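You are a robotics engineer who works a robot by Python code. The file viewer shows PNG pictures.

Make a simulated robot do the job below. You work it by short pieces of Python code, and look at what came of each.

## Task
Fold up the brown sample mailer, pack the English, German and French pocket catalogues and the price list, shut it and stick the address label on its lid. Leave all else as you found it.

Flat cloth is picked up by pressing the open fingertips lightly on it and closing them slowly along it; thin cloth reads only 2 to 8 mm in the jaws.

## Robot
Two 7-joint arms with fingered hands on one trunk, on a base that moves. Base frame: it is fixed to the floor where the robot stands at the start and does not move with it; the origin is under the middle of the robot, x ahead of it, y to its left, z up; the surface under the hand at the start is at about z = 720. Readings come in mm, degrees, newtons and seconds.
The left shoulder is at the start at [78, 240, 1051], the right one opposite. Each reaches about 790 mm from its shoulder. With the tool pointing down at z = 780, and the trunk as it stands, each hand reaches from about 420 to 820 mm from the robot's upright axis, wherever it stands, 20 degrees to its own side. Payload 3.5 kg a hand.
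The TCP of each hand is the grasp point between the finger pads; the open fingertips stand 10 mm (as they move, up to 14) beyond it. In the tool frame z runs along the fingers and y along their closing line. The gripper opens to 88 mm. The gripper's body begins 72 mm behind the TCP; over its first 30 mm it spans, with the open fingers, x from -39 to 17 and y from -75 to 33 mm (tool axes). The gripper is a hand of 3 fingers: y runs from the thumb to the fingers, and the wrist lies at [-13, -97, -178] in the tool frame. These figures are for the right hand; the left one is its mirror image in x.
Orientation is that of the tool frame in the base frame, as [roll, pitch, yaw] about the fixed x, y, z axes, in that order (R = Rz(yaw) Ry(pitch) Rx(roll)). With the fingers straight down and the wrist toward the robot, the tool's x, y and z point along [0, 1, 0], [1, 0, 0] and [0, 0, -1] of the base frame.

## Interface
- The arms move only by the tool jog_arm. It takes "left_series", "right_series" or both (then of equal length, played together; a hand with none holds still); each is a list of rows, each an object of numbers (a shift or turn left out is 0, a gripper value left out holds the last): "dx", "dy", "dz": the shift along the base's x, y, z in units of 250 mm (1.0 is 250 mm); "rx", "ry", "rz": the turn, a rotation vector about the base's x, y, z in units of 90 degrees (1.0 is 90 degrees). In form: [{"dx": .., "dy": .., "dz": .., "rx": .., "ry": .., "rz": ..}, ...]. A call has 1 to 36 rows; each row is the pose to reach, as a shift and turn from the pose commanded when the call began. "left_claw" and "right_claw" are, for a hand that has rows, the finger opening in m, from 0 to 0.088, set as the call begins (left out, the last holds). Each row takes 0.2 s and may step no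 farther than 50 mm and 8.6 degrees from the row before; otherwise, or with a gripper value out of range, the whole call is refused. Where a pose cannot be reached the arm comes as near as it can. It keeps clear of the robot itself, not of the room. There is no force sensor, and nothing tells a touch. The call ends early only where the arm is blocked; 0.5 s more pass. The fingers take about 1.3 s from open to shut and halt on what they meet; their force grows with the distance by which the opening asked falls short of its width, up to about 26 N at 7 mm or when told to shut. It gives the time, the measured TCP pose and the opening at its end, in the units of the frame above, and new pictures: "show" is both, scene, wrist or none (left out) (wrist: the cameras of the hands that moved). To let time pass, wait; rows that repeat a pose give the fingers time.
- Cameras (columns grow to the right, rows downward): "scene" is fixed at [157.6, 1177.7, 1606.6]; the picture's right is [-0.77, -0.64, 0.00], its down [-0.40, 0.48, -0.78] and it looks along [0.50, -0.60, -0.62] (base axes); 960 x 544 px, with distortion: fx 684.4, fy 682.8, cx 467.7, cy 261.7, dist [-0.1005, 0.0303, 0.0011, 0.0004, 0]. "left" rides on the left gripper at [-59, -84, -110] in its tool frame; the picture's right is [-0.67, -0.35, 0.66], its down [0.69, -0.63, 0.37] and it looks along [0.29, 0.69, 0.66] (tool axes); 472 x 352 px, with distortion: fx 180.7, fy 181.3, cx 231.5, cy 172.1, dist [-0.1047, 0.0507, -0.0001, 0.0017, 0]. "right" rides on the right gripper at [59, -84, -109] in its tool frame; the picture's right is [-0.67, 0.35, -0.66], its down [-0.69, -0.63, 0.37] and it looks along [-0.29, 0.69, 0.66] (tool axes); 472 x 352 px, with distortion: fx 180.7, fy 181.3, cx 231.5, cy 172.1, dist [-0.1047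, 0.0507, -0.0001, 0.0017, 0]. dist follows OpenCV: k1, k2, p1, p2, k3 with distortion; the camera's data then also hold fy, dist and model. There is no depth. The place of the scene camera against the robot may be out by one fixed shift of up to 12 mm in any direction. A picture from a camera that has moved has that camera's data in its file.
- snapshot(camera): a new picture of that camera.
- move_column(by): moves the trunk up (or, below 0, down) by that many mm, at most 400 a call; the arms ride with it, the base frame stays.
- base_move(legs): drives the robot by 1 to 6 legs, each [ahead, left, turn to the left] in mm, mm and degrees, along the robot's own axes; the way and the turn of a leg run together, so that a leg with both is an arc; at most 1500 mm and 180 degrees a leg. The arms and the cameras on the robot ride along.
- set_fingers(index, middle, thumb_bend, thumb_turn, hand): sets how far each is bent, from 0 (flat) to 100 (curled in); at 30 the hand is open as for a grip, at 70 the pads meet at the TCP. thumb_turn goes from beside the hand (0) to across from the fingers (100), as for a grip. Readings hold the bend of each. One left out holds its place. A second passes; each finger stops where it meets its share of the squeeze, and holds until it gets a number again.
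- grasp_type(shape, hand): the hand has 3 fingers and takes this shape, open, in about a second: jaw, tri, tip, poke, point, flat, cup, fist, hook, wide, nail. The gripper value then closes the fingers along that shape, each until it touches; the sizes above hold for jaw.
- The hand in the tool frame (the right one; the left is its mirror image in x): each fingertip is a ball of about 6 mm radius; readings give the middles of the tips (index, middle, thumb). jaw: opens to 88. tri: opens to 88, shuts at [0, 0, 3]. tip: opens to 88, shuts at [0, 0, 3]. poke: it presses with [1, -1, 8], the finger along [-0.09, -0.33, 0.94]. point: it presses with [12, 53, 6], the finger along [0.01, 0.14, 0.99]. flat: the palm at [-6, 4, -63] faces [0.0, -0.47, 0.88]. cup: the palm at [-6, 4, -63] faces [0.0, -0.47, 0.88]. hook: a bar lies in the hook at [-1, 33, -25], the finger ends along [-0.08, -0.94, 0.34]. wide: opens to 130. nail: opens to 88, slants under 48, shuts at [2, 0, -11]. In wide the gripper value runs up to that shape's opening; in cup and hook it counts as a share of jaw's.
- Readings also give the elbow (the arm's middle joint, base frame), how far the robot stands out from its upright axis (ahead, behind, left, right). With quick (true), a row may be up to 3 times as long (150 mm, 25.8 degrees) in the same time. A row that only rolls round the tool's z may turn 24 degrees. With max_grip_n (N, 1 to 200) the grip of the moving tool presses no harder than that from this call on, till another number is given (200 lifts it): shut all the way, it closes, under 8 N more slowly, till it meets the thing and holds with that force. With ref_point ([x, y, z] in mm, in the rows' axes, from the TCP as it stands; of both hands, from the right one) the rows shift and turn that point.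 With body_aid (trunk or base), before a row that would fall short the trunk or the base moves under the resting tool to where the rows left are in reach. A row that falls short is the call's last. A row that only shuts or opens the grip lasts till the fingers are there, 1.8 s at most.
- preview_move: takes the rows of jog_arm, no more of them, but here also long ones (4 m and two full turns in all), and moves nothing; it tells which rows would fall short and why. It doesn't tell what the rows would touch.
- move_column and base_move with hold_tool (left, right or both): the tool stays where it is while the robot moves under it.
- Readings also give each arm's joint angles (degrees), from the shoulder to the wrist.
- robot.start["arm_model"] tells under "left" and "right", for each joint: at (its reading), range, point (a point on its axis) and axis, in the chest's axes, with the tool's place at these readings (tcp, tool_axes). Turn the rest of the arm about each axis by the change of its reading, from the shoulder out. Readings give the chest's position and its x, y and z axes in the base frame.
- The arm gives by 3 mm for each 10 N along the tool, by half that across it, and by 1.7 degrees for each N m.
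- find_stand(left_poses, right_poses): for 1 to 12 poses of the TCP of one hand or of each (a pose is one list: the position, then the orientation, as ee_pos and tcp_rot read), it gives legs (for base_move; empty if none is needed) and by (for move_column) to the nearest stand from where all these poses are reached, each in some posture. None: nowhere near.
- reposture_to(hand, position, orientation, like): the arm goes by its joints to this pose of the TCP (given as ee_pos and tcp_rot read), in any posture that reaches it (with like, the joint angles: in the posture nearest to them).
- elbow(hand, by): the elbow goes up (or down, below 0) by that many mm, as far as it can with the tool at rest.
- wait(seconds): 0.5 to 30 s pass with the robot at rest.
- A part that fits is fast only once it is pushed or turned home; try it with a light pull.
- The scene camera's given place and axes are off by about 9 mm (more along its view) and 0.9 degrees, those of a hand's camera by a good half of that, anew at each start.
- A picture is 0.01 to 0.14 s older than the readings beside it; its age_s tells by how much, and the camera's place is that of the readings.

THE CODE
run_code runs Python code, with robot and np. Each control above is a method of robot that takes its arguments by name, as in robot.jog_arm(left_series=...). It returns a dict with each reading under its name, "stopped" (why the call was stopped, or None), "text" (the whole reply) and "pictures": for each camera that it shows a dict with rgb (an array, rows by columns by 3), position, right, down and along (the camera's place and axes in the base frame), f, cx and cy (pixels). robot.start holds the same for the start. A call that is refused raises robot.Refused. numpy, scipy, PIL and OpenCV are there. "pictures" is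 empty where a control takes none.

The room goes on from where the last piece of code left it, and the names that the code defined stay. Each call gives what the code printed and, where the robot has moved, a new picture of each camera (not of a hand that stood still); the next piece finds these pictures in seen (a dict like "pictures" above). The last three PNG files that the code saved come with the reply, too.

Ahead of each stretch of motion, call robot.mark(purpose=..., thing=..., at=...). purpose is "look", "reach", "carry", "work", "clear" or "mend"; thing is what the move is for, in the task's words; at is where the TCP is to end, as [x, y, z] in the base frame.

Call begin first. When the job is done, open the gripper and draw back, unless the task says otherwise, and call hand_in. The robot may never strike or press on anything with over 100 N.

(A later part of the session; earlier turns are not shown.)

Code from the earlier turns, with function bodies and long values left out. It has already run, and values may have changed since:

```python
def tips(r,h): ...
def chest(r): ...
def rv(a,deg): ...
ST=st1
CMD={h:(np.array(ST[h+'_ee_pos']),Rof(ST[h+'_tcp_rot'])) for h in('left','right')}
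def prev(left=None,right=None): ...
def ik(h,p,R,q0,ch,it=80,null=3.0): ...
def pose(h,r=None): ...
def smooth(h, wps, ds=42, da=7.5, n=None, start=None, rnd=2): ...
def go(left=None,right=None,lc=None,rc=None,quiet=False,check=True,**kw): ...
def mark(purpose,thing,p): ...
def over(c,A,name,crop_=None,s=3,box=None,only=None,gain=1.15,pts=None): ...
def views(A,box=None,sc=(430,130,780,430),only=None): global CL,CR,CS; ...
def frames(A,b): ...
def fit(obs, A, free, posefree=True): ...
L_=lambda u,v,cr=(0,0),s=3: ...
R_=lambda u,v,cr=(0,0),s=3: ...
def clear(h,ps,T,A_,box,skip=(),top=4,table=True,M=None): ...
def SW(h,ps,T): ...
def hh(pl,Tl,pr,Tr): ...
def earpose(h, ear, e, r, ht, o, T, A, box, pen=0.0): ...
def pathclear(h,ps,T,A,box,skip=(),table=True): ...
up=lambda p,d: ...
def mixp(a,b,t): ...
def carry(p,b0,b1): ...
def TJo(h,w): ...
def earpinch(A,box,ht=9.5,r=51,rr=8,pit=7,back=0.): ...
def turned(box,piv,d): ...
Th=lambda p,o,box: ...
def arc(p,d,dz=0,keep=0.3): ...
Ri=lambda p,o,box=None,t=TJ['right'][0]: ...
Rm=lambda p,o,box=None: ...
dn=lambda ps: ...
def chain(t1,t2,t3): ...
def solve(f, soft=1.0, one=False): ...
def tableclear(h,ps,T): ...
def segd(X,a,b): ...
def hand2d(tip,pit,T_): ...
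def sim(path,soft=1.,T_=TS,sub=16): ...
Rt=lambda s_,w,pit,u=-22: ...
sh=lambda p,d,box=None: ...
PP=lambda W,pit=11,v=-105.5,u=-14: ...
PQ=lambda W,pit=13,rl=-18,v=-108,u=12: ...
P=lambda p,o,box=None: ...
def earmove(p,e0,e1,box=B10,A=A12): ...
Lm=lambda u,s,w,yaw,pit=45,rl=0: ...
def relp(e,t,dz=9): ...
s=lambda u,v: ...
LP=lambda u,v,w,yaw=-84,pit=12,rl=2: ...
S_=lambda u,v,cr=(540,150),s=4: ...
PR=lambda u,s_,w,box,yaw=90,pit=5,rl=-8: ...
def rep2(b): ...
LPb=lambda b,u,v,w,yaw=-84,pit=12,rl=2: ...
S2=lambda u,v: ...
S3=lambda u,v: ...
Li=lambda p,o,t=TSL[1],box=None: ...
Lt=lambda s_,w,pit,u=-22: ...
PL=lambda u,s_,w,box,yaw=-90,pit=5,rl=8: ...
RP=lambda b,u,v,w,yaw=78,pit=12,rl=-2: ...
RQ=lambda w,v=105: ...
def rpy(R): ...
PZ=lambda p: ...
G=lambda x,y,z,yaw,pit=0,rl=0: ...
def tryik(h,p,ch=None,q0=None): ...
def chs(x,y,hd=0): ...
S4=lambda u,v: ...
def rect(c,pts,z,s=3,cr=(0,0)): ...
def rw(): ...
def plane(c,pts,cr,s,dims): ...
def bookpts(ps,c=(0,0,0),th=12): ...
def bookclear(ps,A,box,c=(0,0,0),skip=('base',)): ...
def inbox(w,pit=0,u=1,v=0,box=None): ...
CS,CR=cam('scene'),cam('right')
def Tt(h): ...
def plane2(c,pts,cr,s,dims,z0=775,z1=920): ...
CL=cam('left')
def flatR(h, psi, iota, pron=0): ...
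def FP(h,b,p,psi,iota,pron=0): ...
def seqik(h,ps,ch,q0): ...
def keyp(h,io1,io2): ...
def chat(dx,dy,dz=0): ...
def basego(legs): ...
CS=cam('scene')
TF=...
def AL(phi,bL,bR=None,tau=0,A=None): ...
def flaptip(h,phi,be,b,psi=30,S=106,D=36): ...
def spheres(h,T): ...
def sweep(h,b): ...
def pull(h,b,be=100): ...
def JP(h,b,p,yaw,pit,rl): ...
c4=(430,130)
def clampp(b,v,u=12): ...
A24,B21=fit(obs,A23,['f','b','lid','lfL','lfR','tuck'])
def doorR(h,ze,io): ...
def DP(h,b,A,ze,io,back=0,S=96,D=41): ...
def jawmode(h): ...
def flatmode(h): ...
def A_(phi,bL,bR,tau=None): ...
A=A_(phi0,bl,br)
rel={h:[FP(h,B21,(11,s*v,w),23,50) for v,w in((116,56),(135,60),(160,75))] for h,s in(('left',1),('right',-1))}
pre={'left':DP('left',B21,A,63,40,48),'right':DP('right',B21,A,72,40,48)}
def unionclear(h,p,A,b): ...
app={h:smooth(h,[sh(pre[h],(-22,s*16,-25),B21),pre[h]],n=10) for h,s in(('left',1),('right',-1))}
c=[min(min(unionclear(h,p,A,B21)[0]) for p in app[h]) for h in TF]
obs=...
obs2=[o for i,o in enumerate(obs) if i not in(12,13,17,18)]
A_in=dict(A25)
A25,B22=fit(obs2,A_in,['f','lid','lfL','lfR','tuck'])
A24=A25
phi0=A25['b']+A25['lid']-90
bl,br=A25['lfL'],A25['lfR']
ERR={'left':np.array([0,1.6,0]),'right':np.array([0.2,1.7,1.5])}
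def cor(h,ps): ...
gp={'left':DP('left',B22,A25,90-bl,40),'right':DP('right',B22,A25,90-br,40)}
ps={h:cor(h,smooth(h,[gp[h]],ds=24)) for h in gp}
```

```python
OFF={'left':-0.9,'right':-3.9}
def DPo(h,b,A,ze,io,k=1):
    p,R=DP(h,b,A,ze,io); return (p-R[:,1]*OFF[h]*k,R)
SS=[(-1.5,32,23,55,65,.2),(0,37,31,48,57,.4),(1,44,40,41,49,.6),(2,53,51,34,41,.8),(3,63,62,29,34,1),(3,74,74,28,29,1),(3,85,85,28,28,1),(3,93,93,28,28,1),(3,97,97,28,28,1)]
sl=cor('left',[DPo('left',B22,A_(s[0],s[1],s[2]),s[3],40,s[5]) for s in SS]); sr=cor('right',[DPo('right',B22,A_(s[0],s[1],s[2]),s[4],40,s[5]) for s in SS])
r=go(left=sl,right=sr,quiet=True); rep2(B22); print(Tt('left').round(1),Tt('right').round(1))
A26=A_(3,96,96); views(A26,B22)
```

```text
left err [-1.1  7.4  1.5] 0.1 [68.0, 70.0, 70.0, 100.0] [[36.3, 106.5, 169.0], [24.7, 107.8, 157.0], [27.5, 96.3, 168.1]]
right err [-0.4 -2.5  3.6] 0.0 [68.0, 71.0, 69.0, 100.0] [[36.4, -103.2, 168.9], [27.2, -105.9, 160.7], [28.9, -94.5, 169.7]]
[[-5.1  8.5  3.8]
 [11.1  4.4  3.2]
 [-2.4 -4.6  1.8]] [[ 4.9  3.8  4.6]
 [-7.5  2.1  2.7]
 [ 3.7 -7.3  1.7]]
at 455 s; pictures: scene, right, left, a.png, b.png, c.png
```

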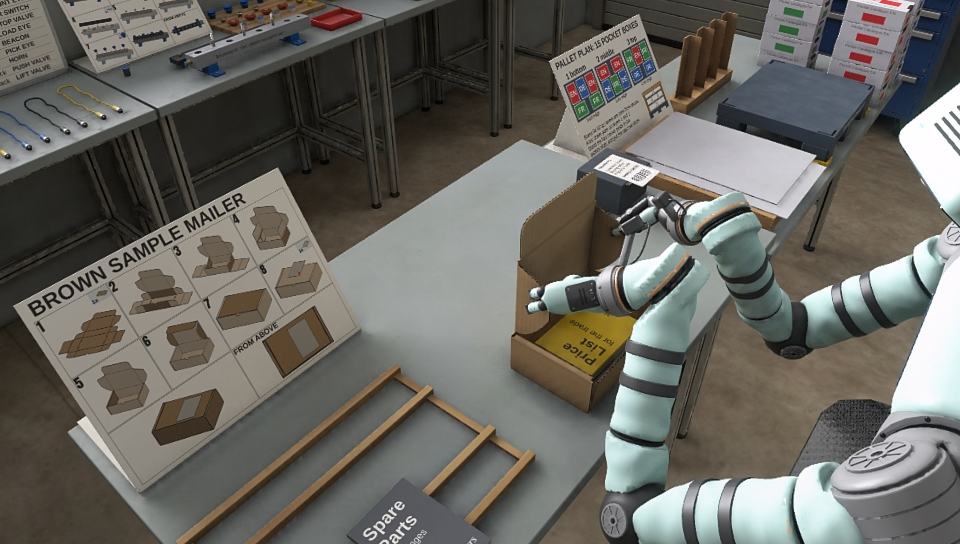

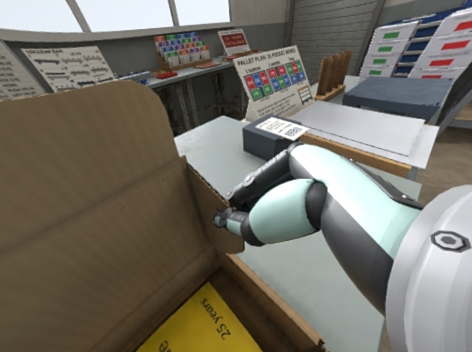

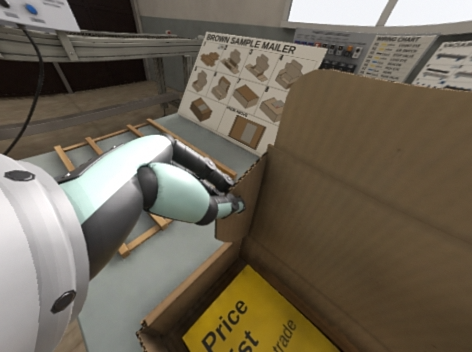

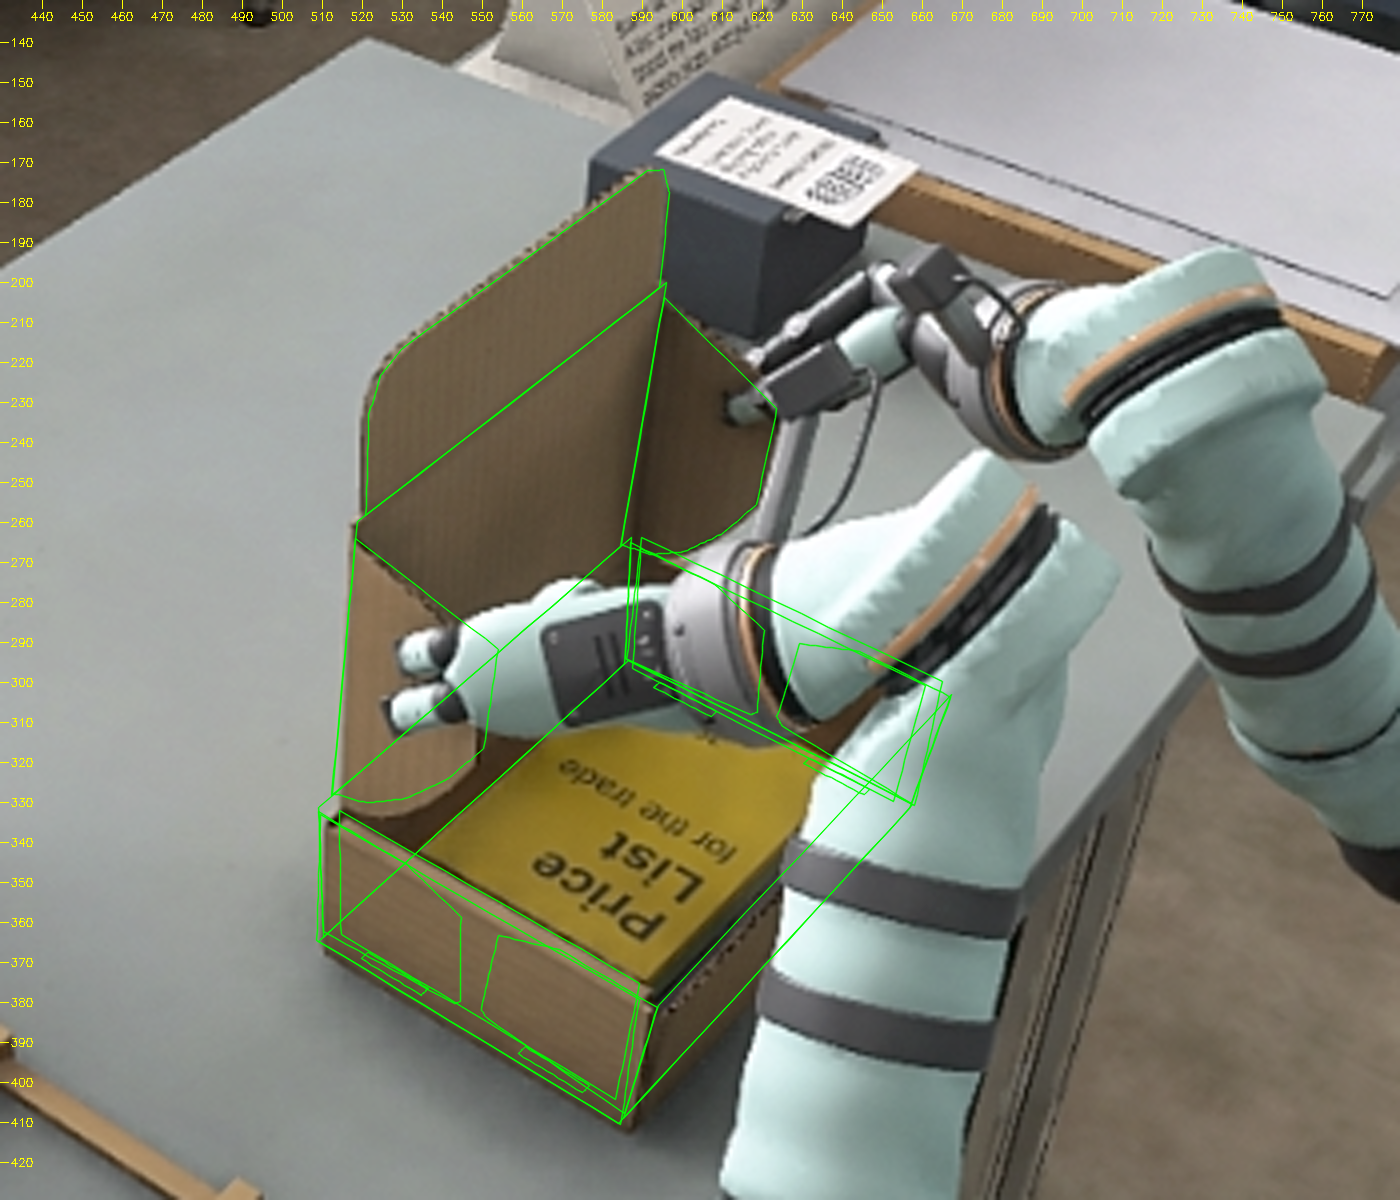

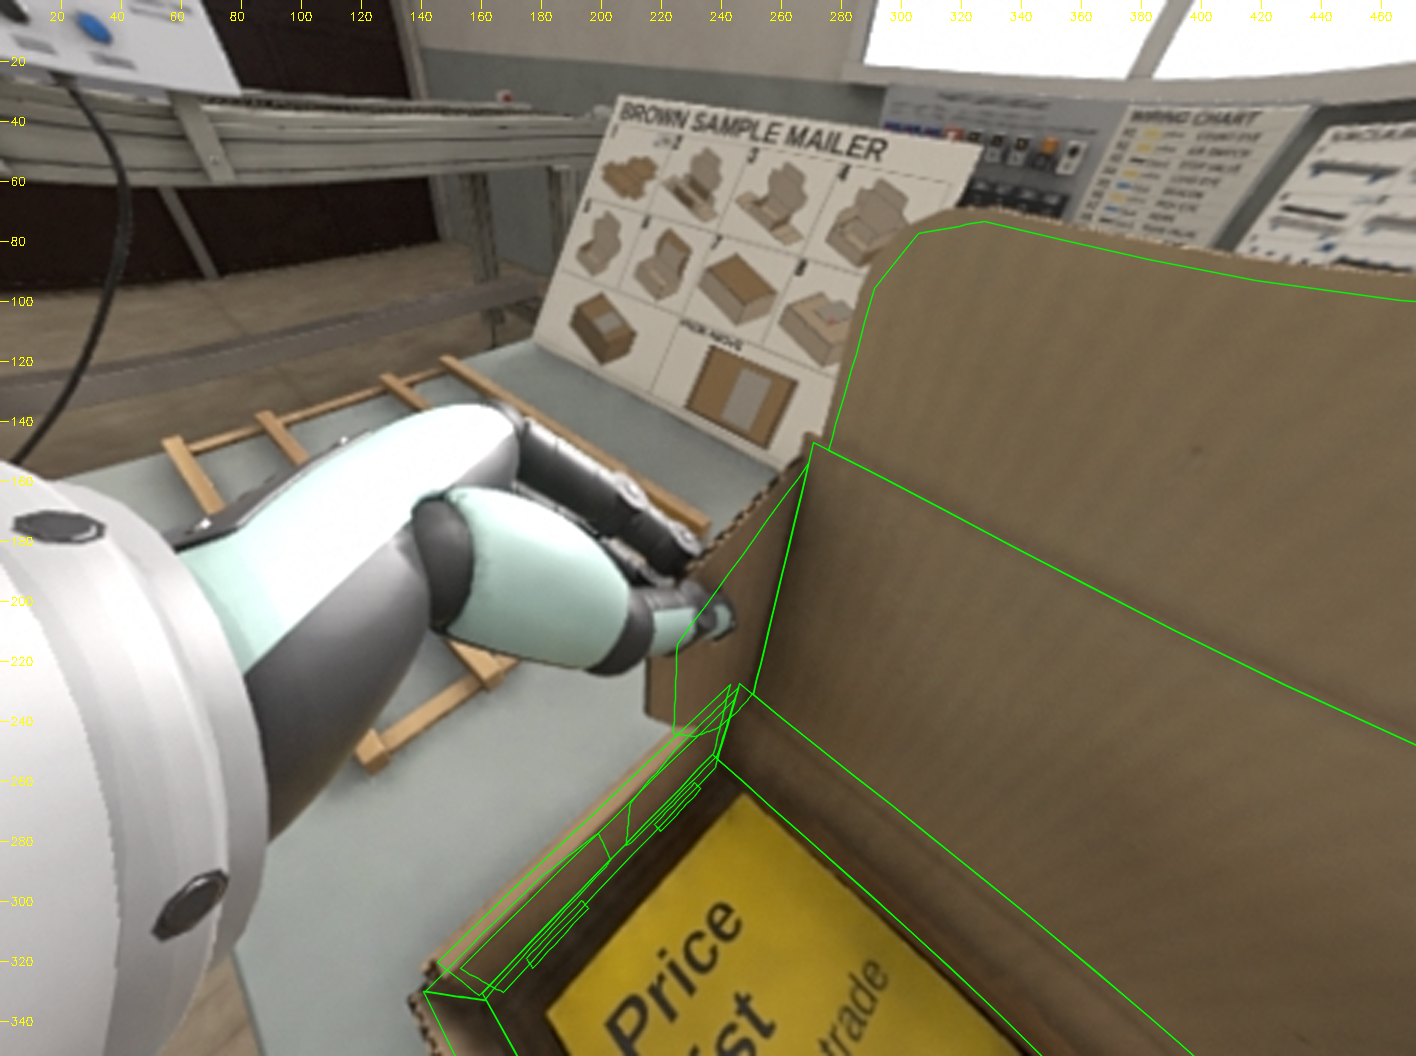

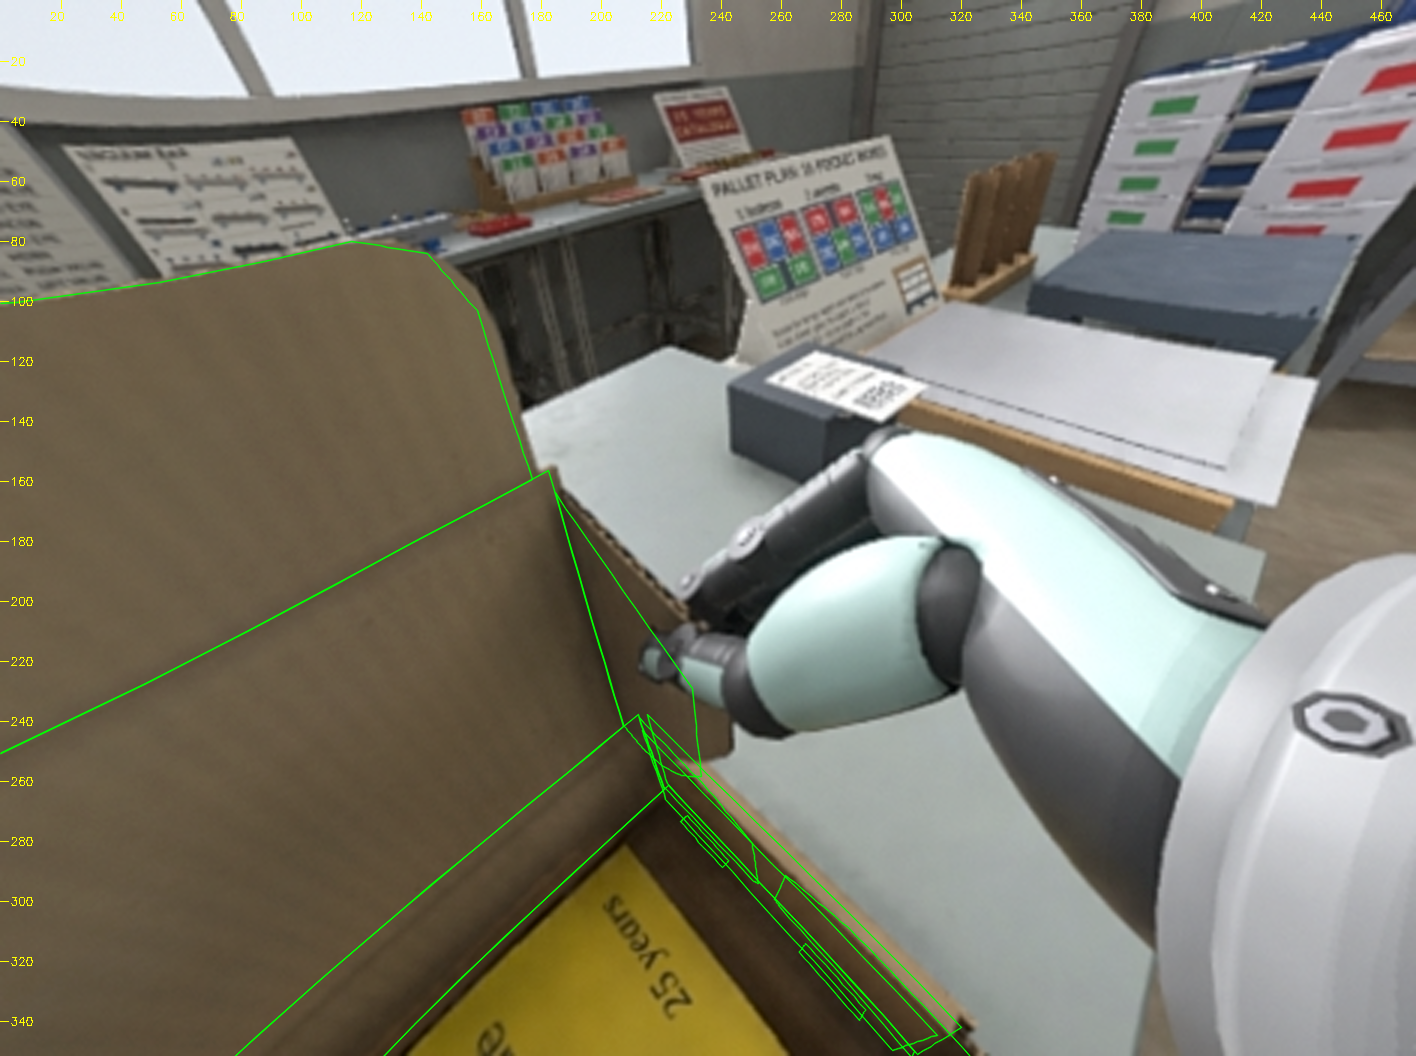

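```python
obs=[(*S_(324,955,c4,4),'base',(71,110)),(*S_(629,1134,c4,4),'base',(-71,110)),(*S_(655,1017,c4,4),'f',(-139.5,107)),
(*S_(352,522,c4,4),'lid',(278.5,99)),(*S_(476,768,c4,4),'lfL',(202,159)),(*S_(782,408,c4,4),'lfR',(251,-159)),(*S_(664,283,c4,4),'lid',(278.5,-99)),
(*S_(430,322,c4,4),'tuck',(340,-76),(340,76)),(*S_(600,197,c4,4),'tuck',(340,-76),(340,76)),
(*L_(806,433),'lid',(278.5,99)),(*L_(645,714),'lfL',(202,159)),(*L_(408,998),'f',(-139.5,107)),(*L_(1200,245),'tuck',(340,-76),(340,76)),
(*R_(556,467),'lid',(278.5,-99)),(*R_(734,750),'lfR',(202,-159)),(*R_(978,1025),'f',(-139.5,-107)),(*R_(150,283),'tuck',(340,-76),(340,76))]
B=B22
A26,B23=fit(obs,A_(3,85,85),['f','lid','lfL','lfR','tuck']); print(A26['b']+A26['lid']-90)
rep2(B23)
for h,k,s in(('left','lfL',1),('right','lfR',-1)):
    F=frames(A26,B23)[k]; T=tips(ST,h); q=(np.linalg.inv(F)@np.c_[T,np.ones(3)].T).T[:,:3]; print(h,np.c_[q[:,0]-140.5,s*q[:,1]-99,q[:,2]-1].round(1).tolist())
over(CS,A26,'a.png',(480,200,700,430),6,B23,None)
```

```text
shift [-4.9  1.9  0.4] pose [516.7 458.2 783. ] -0.9 {'f': np.float64(87.0), 'lid': np.float64(4.4), 'lfL': np.float64(87.5), 'lfR': np.float64(84.0), 'tuck': np.float64(-4.1)} res [2.1 0.8 3.4 1.6 1.7 7.3 0.7 0.1 0.1 1.7 1.2 2.2 2.8 4.3 1.5 8.8 0.4]
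0.906720362159362
left err [-1.   7.4  1.5] 0.1 [68.0, 70.0, 70.0, 100.0] [[41.9, 104.4, 169.0], [30.3, 105.9, 157.0], [33.0, 94.3, 168.1]]
right err [-0.5 -2.5  3.6] 0.0 [68.0, 71.0, 69.0, 100.0] [[40.6, -105.2, 168.9], [31.4, -107.9, 160.7], [33.1, -96.5, 169.7]]
left [[99.1, 32.0, -4.0], [87.3, 43.8, -4.9], [98.4, 40.4, 6.5]]
right [[99.1, 33.5, -2.7], [91.0, 43.1, -4.4], [100.0, 40.1, 6.7]]
at 455 s; pictures: a.png
```

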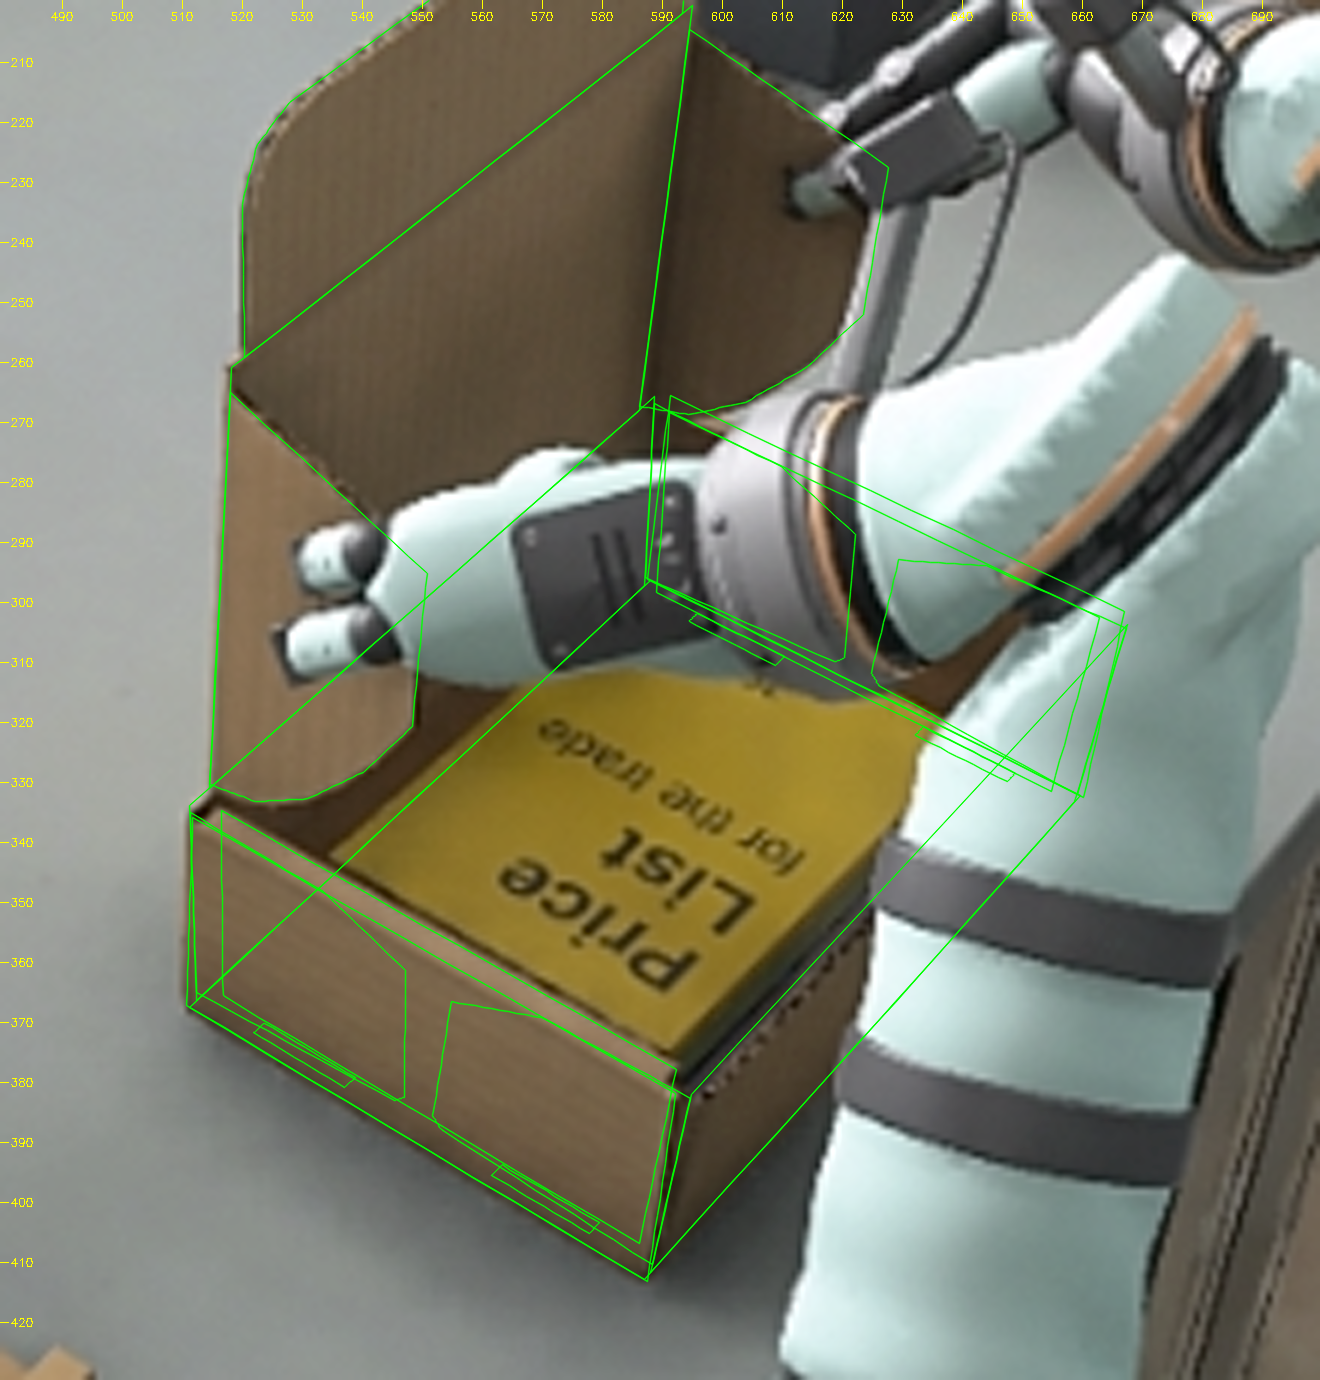

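```python
HG=B23.W((71+69.5*np.cos(np.radians(86.5)),0,70.4)); AX=B23.R@np.array([0,-1.,0])
def swing(h,dphi,dh,inw,base):
    s=1 if h=='left' else -1; p,R=base; t=np.array([0,OFF[h]*0.5,3.])
    e=pose(h)[0]-p
    c=p+R@t+e   # true pinch point
    c2=HG+rv(AX,dphi)@(c-HG)-B23.R@np.array([0,s*inw,0]); R2=rv(AX,dh)@R
    return (c2-R2@t-e,R2)
PP=[(1,1,.6),(4,4,1),(10,10,1),(17,17,1),(24,22,1),(31,26,1),(38,28,1),(44,29,1),(48,30,1),(50,30,1)]
INW={'left':4.5,'right':6.5}
pu={h:[swing(h,a,b_,INW[h]*k,CMD[h]) for a,b_,k in PP] for h in TF}
for (a,b_,k),l_,r_ in zip(PP,pu['left'],pu['right']):
    Aq=AL(0.9+a,93,93,-4,A26)
    print(a,B23.L(l_[0]).round(1),clear('left',l_,Tt('left'),Aq,B23,skip=('lfL','lfR'),top=2),clear('right',r_,Tt('right'),Aq,B23,skip=('lfL','lfR'),top=1),hh(l_,Tt('left'),r_,Tt('right')))
print(prev(left=pu['left'],right=pu['right']))
print(ST['left_elbow'],ST['right_elbow'],ST['left_joint angles'])
for h in TF:
    q,e,pts=ik(h,*pu[h][-1],ST[h+'_joint angles'],chest(ST)); print(q.round(),e,pts.round().tolist())
```

```text
1 [ 31.9  89.6 165.3] [(23.7, 'lid', 'idx7'), (41.9, 'tuck', 'idx6')] [(25.7, 'lid', 'idx7')] (42.7, 'cam', 'cam')
4 [ 26.9  87.8 162.8] [(23.8, 'lid', 'idx7'), (41.8, 'tuck', 'idx6')] [(25.9, 'lid', 'idx7')] (38.3, 'cam', 'cam')
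10 [ 17.3  87.8 157.1] [(24.0, 'lid', 'idx7'), (41.9, 'tuck', 'idx6')] [(26.3, 'lid', 'idx7')] (38.3, 'cam', 'cam')
17 [  7.   87.8 149.3] [(24.2, 'lid', 'idx7'), (42.1, 'tuck', 'idx6')] [(26.7, 'lid', 'idx7')] (38.3, 'cam', 'cam')
24 [ -2.2  87.8 140.4] [(24.3, 'lid', 'idx7'), (42.1, 'tuck', 'idx5')] [(27.0, 'lid', 'idx7')] (38.3, 'cam', 'cam')
31 [-10.3  87.8 130.4] [(24.3, 'lid', 'idx7'), (41.7, 'tuck', 'idx5')] [(27.3, 'lid', 'idx7')] (38.3, 'cam', 'cam')
38 [-17.1  87.8 119.6] [(24.3, 'lid', 'idx7'), (33.0, 'iL', 'mid7')] [(27.5, 'lid', 'idx7')] (38.3, 'cam', 'cam')
44 [-21.8  87.8 109.8] [(23.6, 'iL', 'mid7'), (24.4, 'lid', 'idx7')] [(23.9, 'iR', 'mid7')] (38.3, 'cam', 'cam')
48 [-24.4  87.8 103. ] [(17.3, 'iL', 'mid7'), (19.4, 'oL', 'mid6')] [(17.2, 'iR', 'mid7')] (38.3, 'cam', 'cam')
50 [-25.5  87.8  99.5] [(14.2, 'iL', 'mid7'), (16.0, 'oL', 'mid6')] [(13.8, 'iR', 'mid7')] (38.3, 'cam', 'cam')
every row is in reach
left fingertips at the last pose, as now bent (base frame): [[499.0, 551.0, 888.0], [495.0, 553.0, 872.0], [492.0, 542.0, 884.0]]
right fingertips at the last pose, as now bent (base frame): [[494.0, 364.0, 887.0], [491.0, 361.0, 874.0], [488.0, 372.0, 883.0]]
[290.4, 713.5, 846.7] [262.4, 254.4, 821.5] [57.2, 16.2, -23.3, 120.6, 44.0, -146.9, 164.6]
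[ 13.  -5. -26. 124. -45. -60. 128.] 0.10205419472312229 [[50.0, 624.0, 1046.0], [55.0, 691.0, 1046.0], [51.0, 682.0, 956.0], [66.0, 646.0, 747.0], [147.0, 602.0, 775.0], [290.0, 533.0, 887.0], [344.0, 545.0, 885.0]]
[ 14.  -6. -29. 123. -49. -64. 133.] 0.11188733325363202 [[50.0, 278.0, 1046.0], [54.0, 211.0, 1045.0], [51.0, 222.0, 956.0], [67.0, 262.0, 748.0], [146.0, 309.0, 776.0], [288.0, 385.0, 885.0], [341.0, 370.0, 883.0]]
at 455 s; pictures: scene
```

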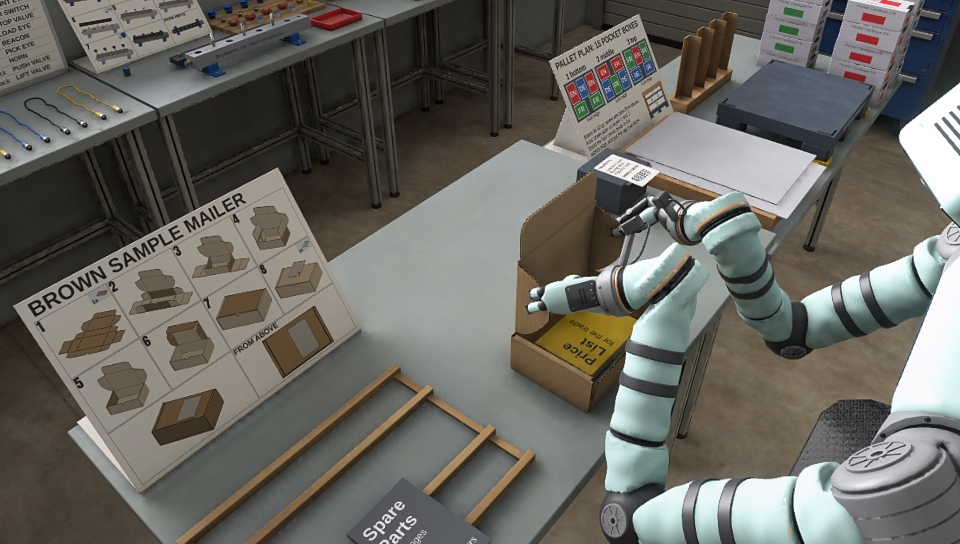

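```python
r=go(left=pu['left'][:4],right=pu['right'][:4],quiet=True); rep2(B23); print(Tt('left').round(1),Tt('right').round(1),ST['left_elbow'],ST['right_elbow'])
A27=AL(18,93,93,-4,A26); views(A27,B23,sc=(470,170,740,430))
```

```text
left err [-1.5  8.3  0.4] 0.1 [66.0, 70.0, 70.0, 100.0] [[13.9, 101.8, 153.3], [9.1, 102.8, 141.0], [6.7, 92.0, 152.5]]
right err [-1.3 -4.6  3.9] 0.0 [66.0, 71.0, 69.0, 100.0] [[13.1, -102.9, 155.7], [7.5, -104.2, 144.0], [5.0, -92.7, 152.8]]
[[-4.3  9.2  3.7]
 [ 8.6  6.3  4.5]
 [-4.2 -2.7  1.2]] [[ 5.3  6.   4.1]
 [-7.5  3.2  3.8]
 [ 3.  -6.9  1.6]] [253.0, 755.8, 818.3] [235.6, 183.6, 800.9]
at 456 s; pictures: scene, right, left, a.png, b.png, c.png
```

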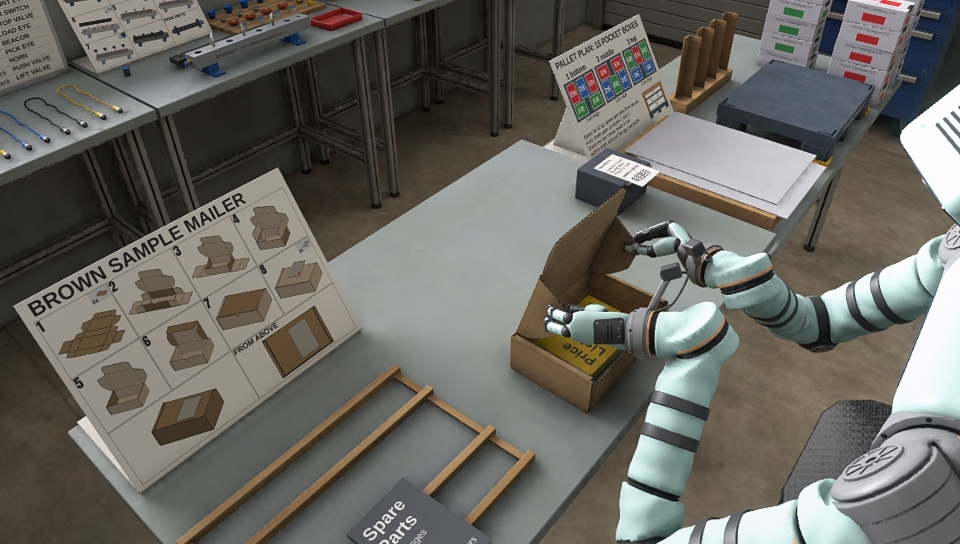

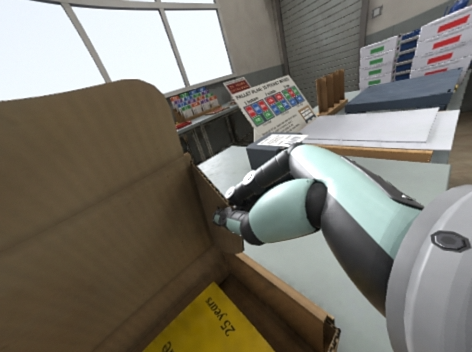

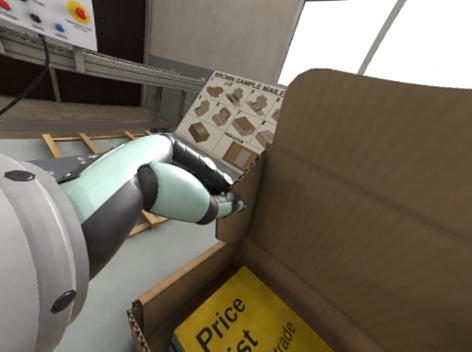

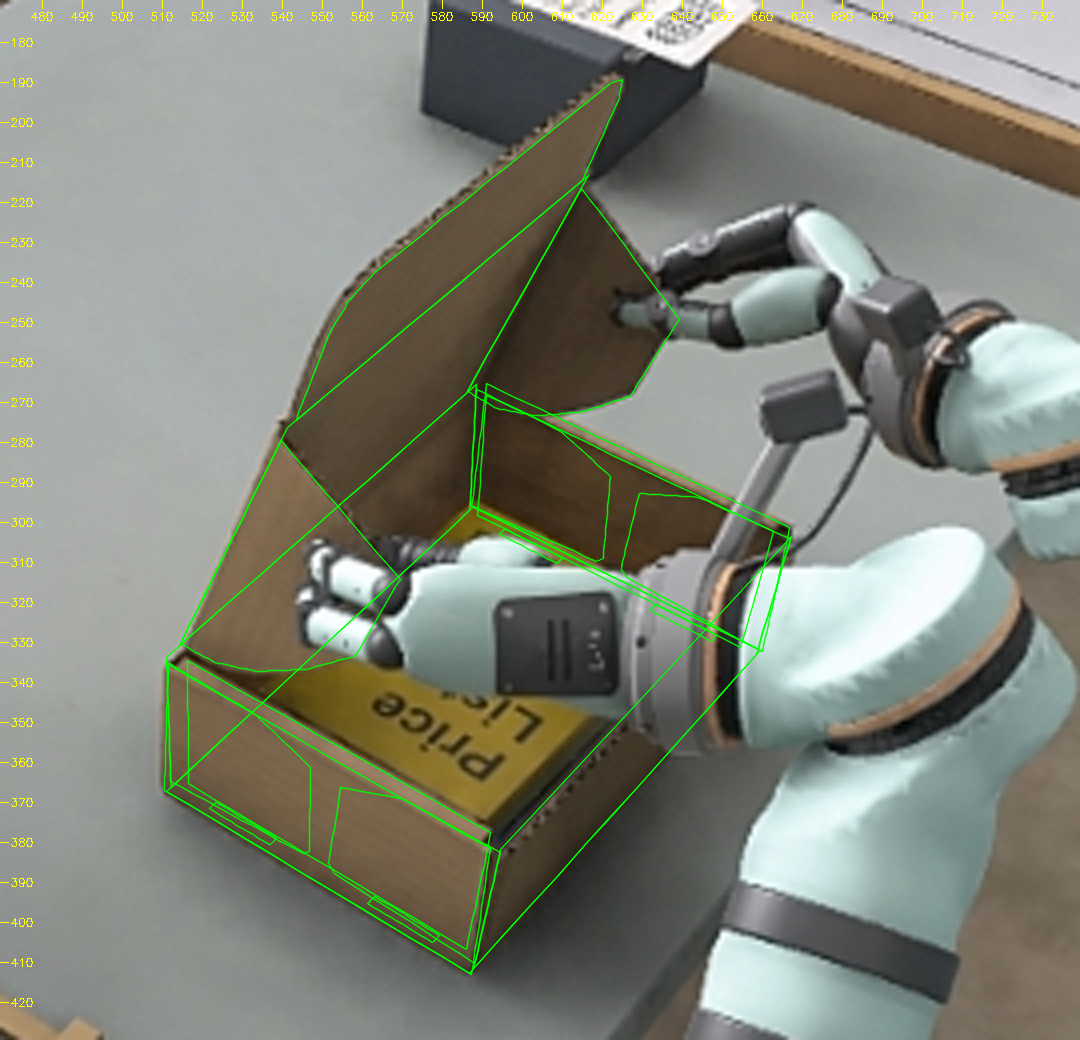

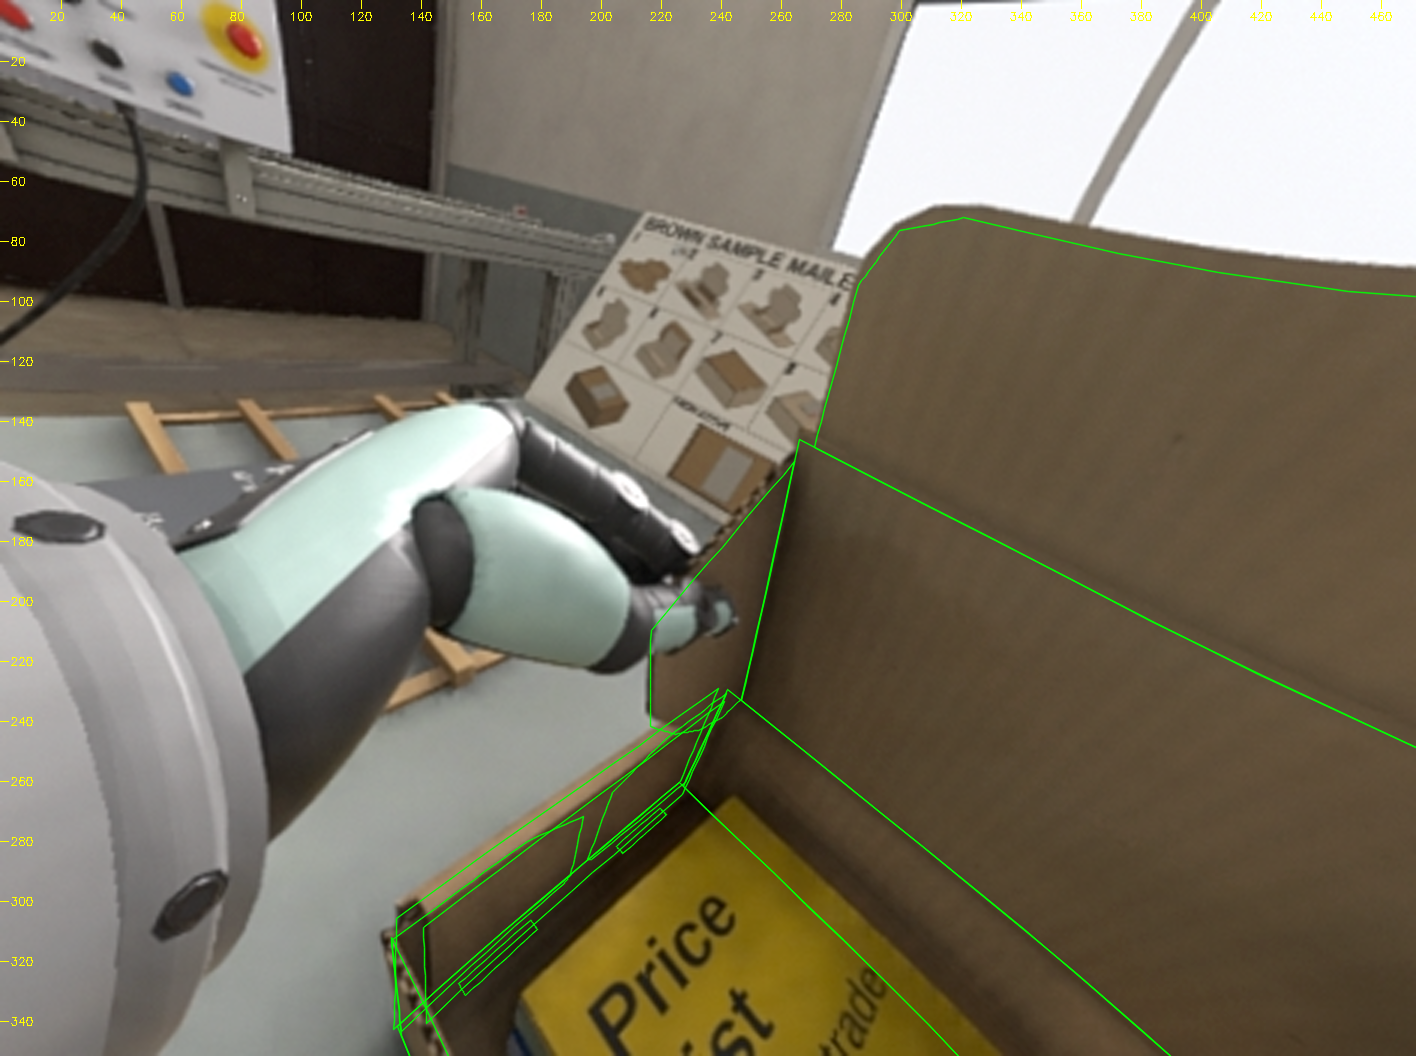

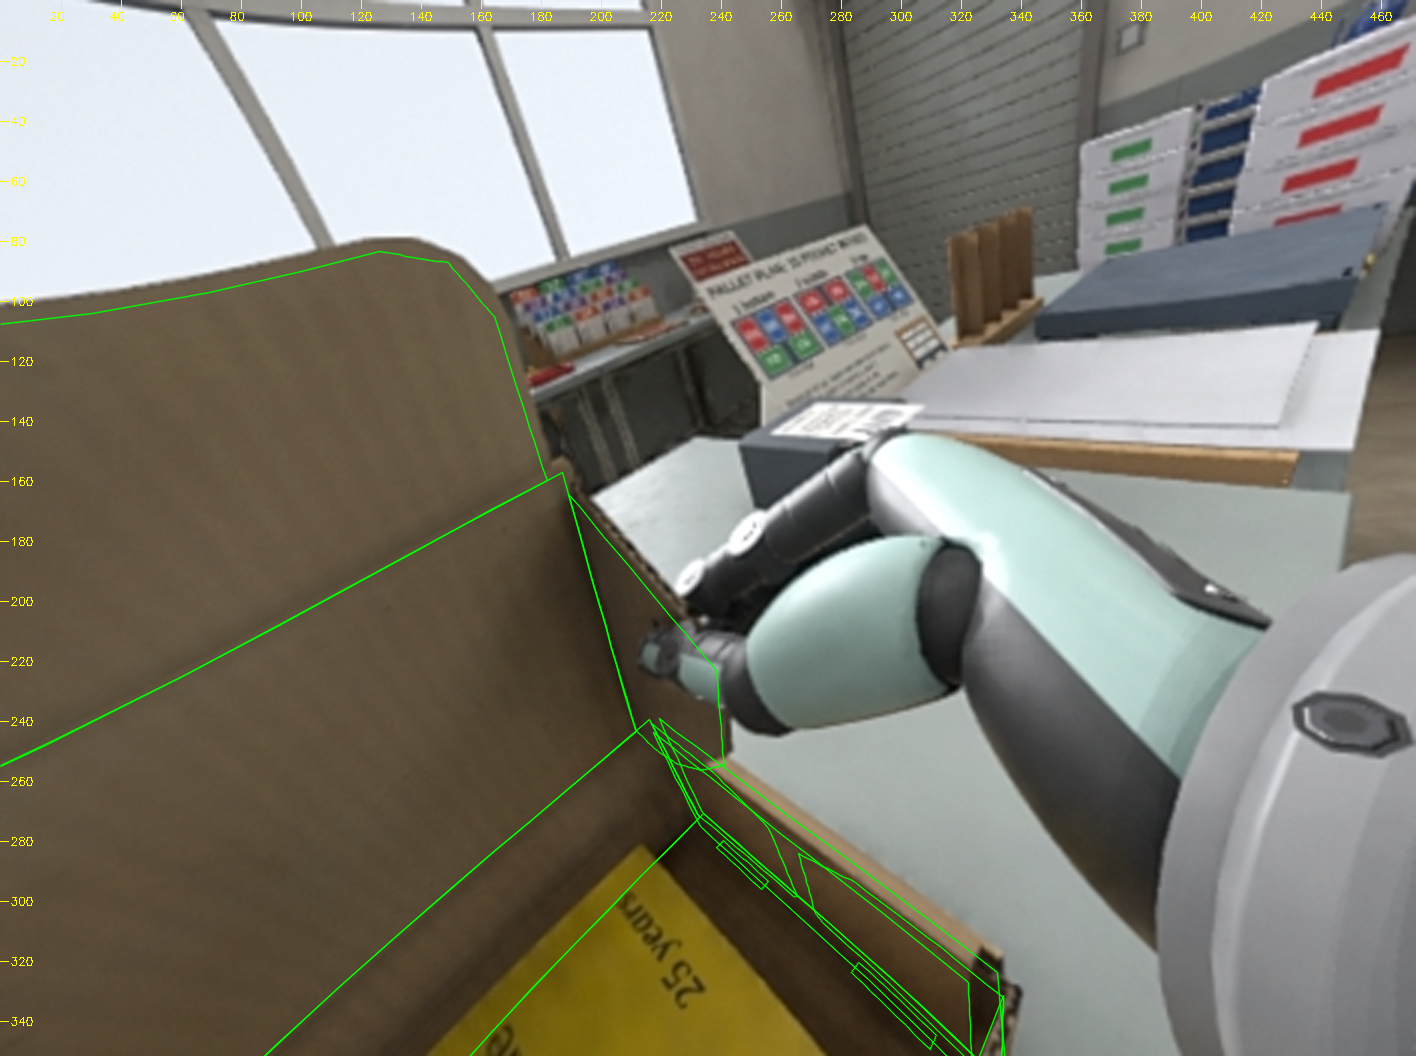

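```python
base={h:CMD[h] for h in TF}
PP2=[(6,5,1),(13,9,1.3),(20,11,1.3),(26,12,1.3),(29,13,0),(29,13,-5)]
p2={h:[swing(h,a,b_,k,base[h]) for a,b_,k in PP2] for h in TF}
r=go(left=p2['left'],right=p2['right'],quiet=True); rep2(B23); print(Tt('left').round(1),Tt('right').round(1),ST['left_elbow'],ST['right_elbow'],ST['left_joint angles'],ST['right_joint angles'])
A27=AL(47,89,89,-4,A26); views(A27,B23,sc=(470,170,740,430))
```

```text
left err [-3.5  4.2  3.9] 0.1 [66.0, 67.0, 70.0, 100.0] [[-18.9, 103.0, 115.7], [-19.7, 103.7, 103.9], [-24.0, 93.8, 113.9]]
right err [-2.4 -1.6  5.1] 0.0 [66.0, 71.0, 69.0, 100.0] [[-18.0, -104.2, 115.9], [-23.2, -106.7, 100.3], [-25.4, -95.9, 110.7]]
[[-4.1  9.5  3.3]
 [ 7.4  7.   4.8]
 [-4.7 -1.1  2.2]] [[ 6.4  6.2  5.6]
 [-9.7  2.9  3.2]
 [ 3.1 -5.2  2.6]] [179.1, 775.9, 783.5] [166.0, 157.9, 766.9] [33.6, 24.3, -44.0, 127.4, -19.7, -102.2, 164.3] [31.2, 16.9, -42.9, 125.0, -26.7, -100.7, 160.8]
at 458 s; pictures: scene, right, left, a.png, b.png, c.png
```

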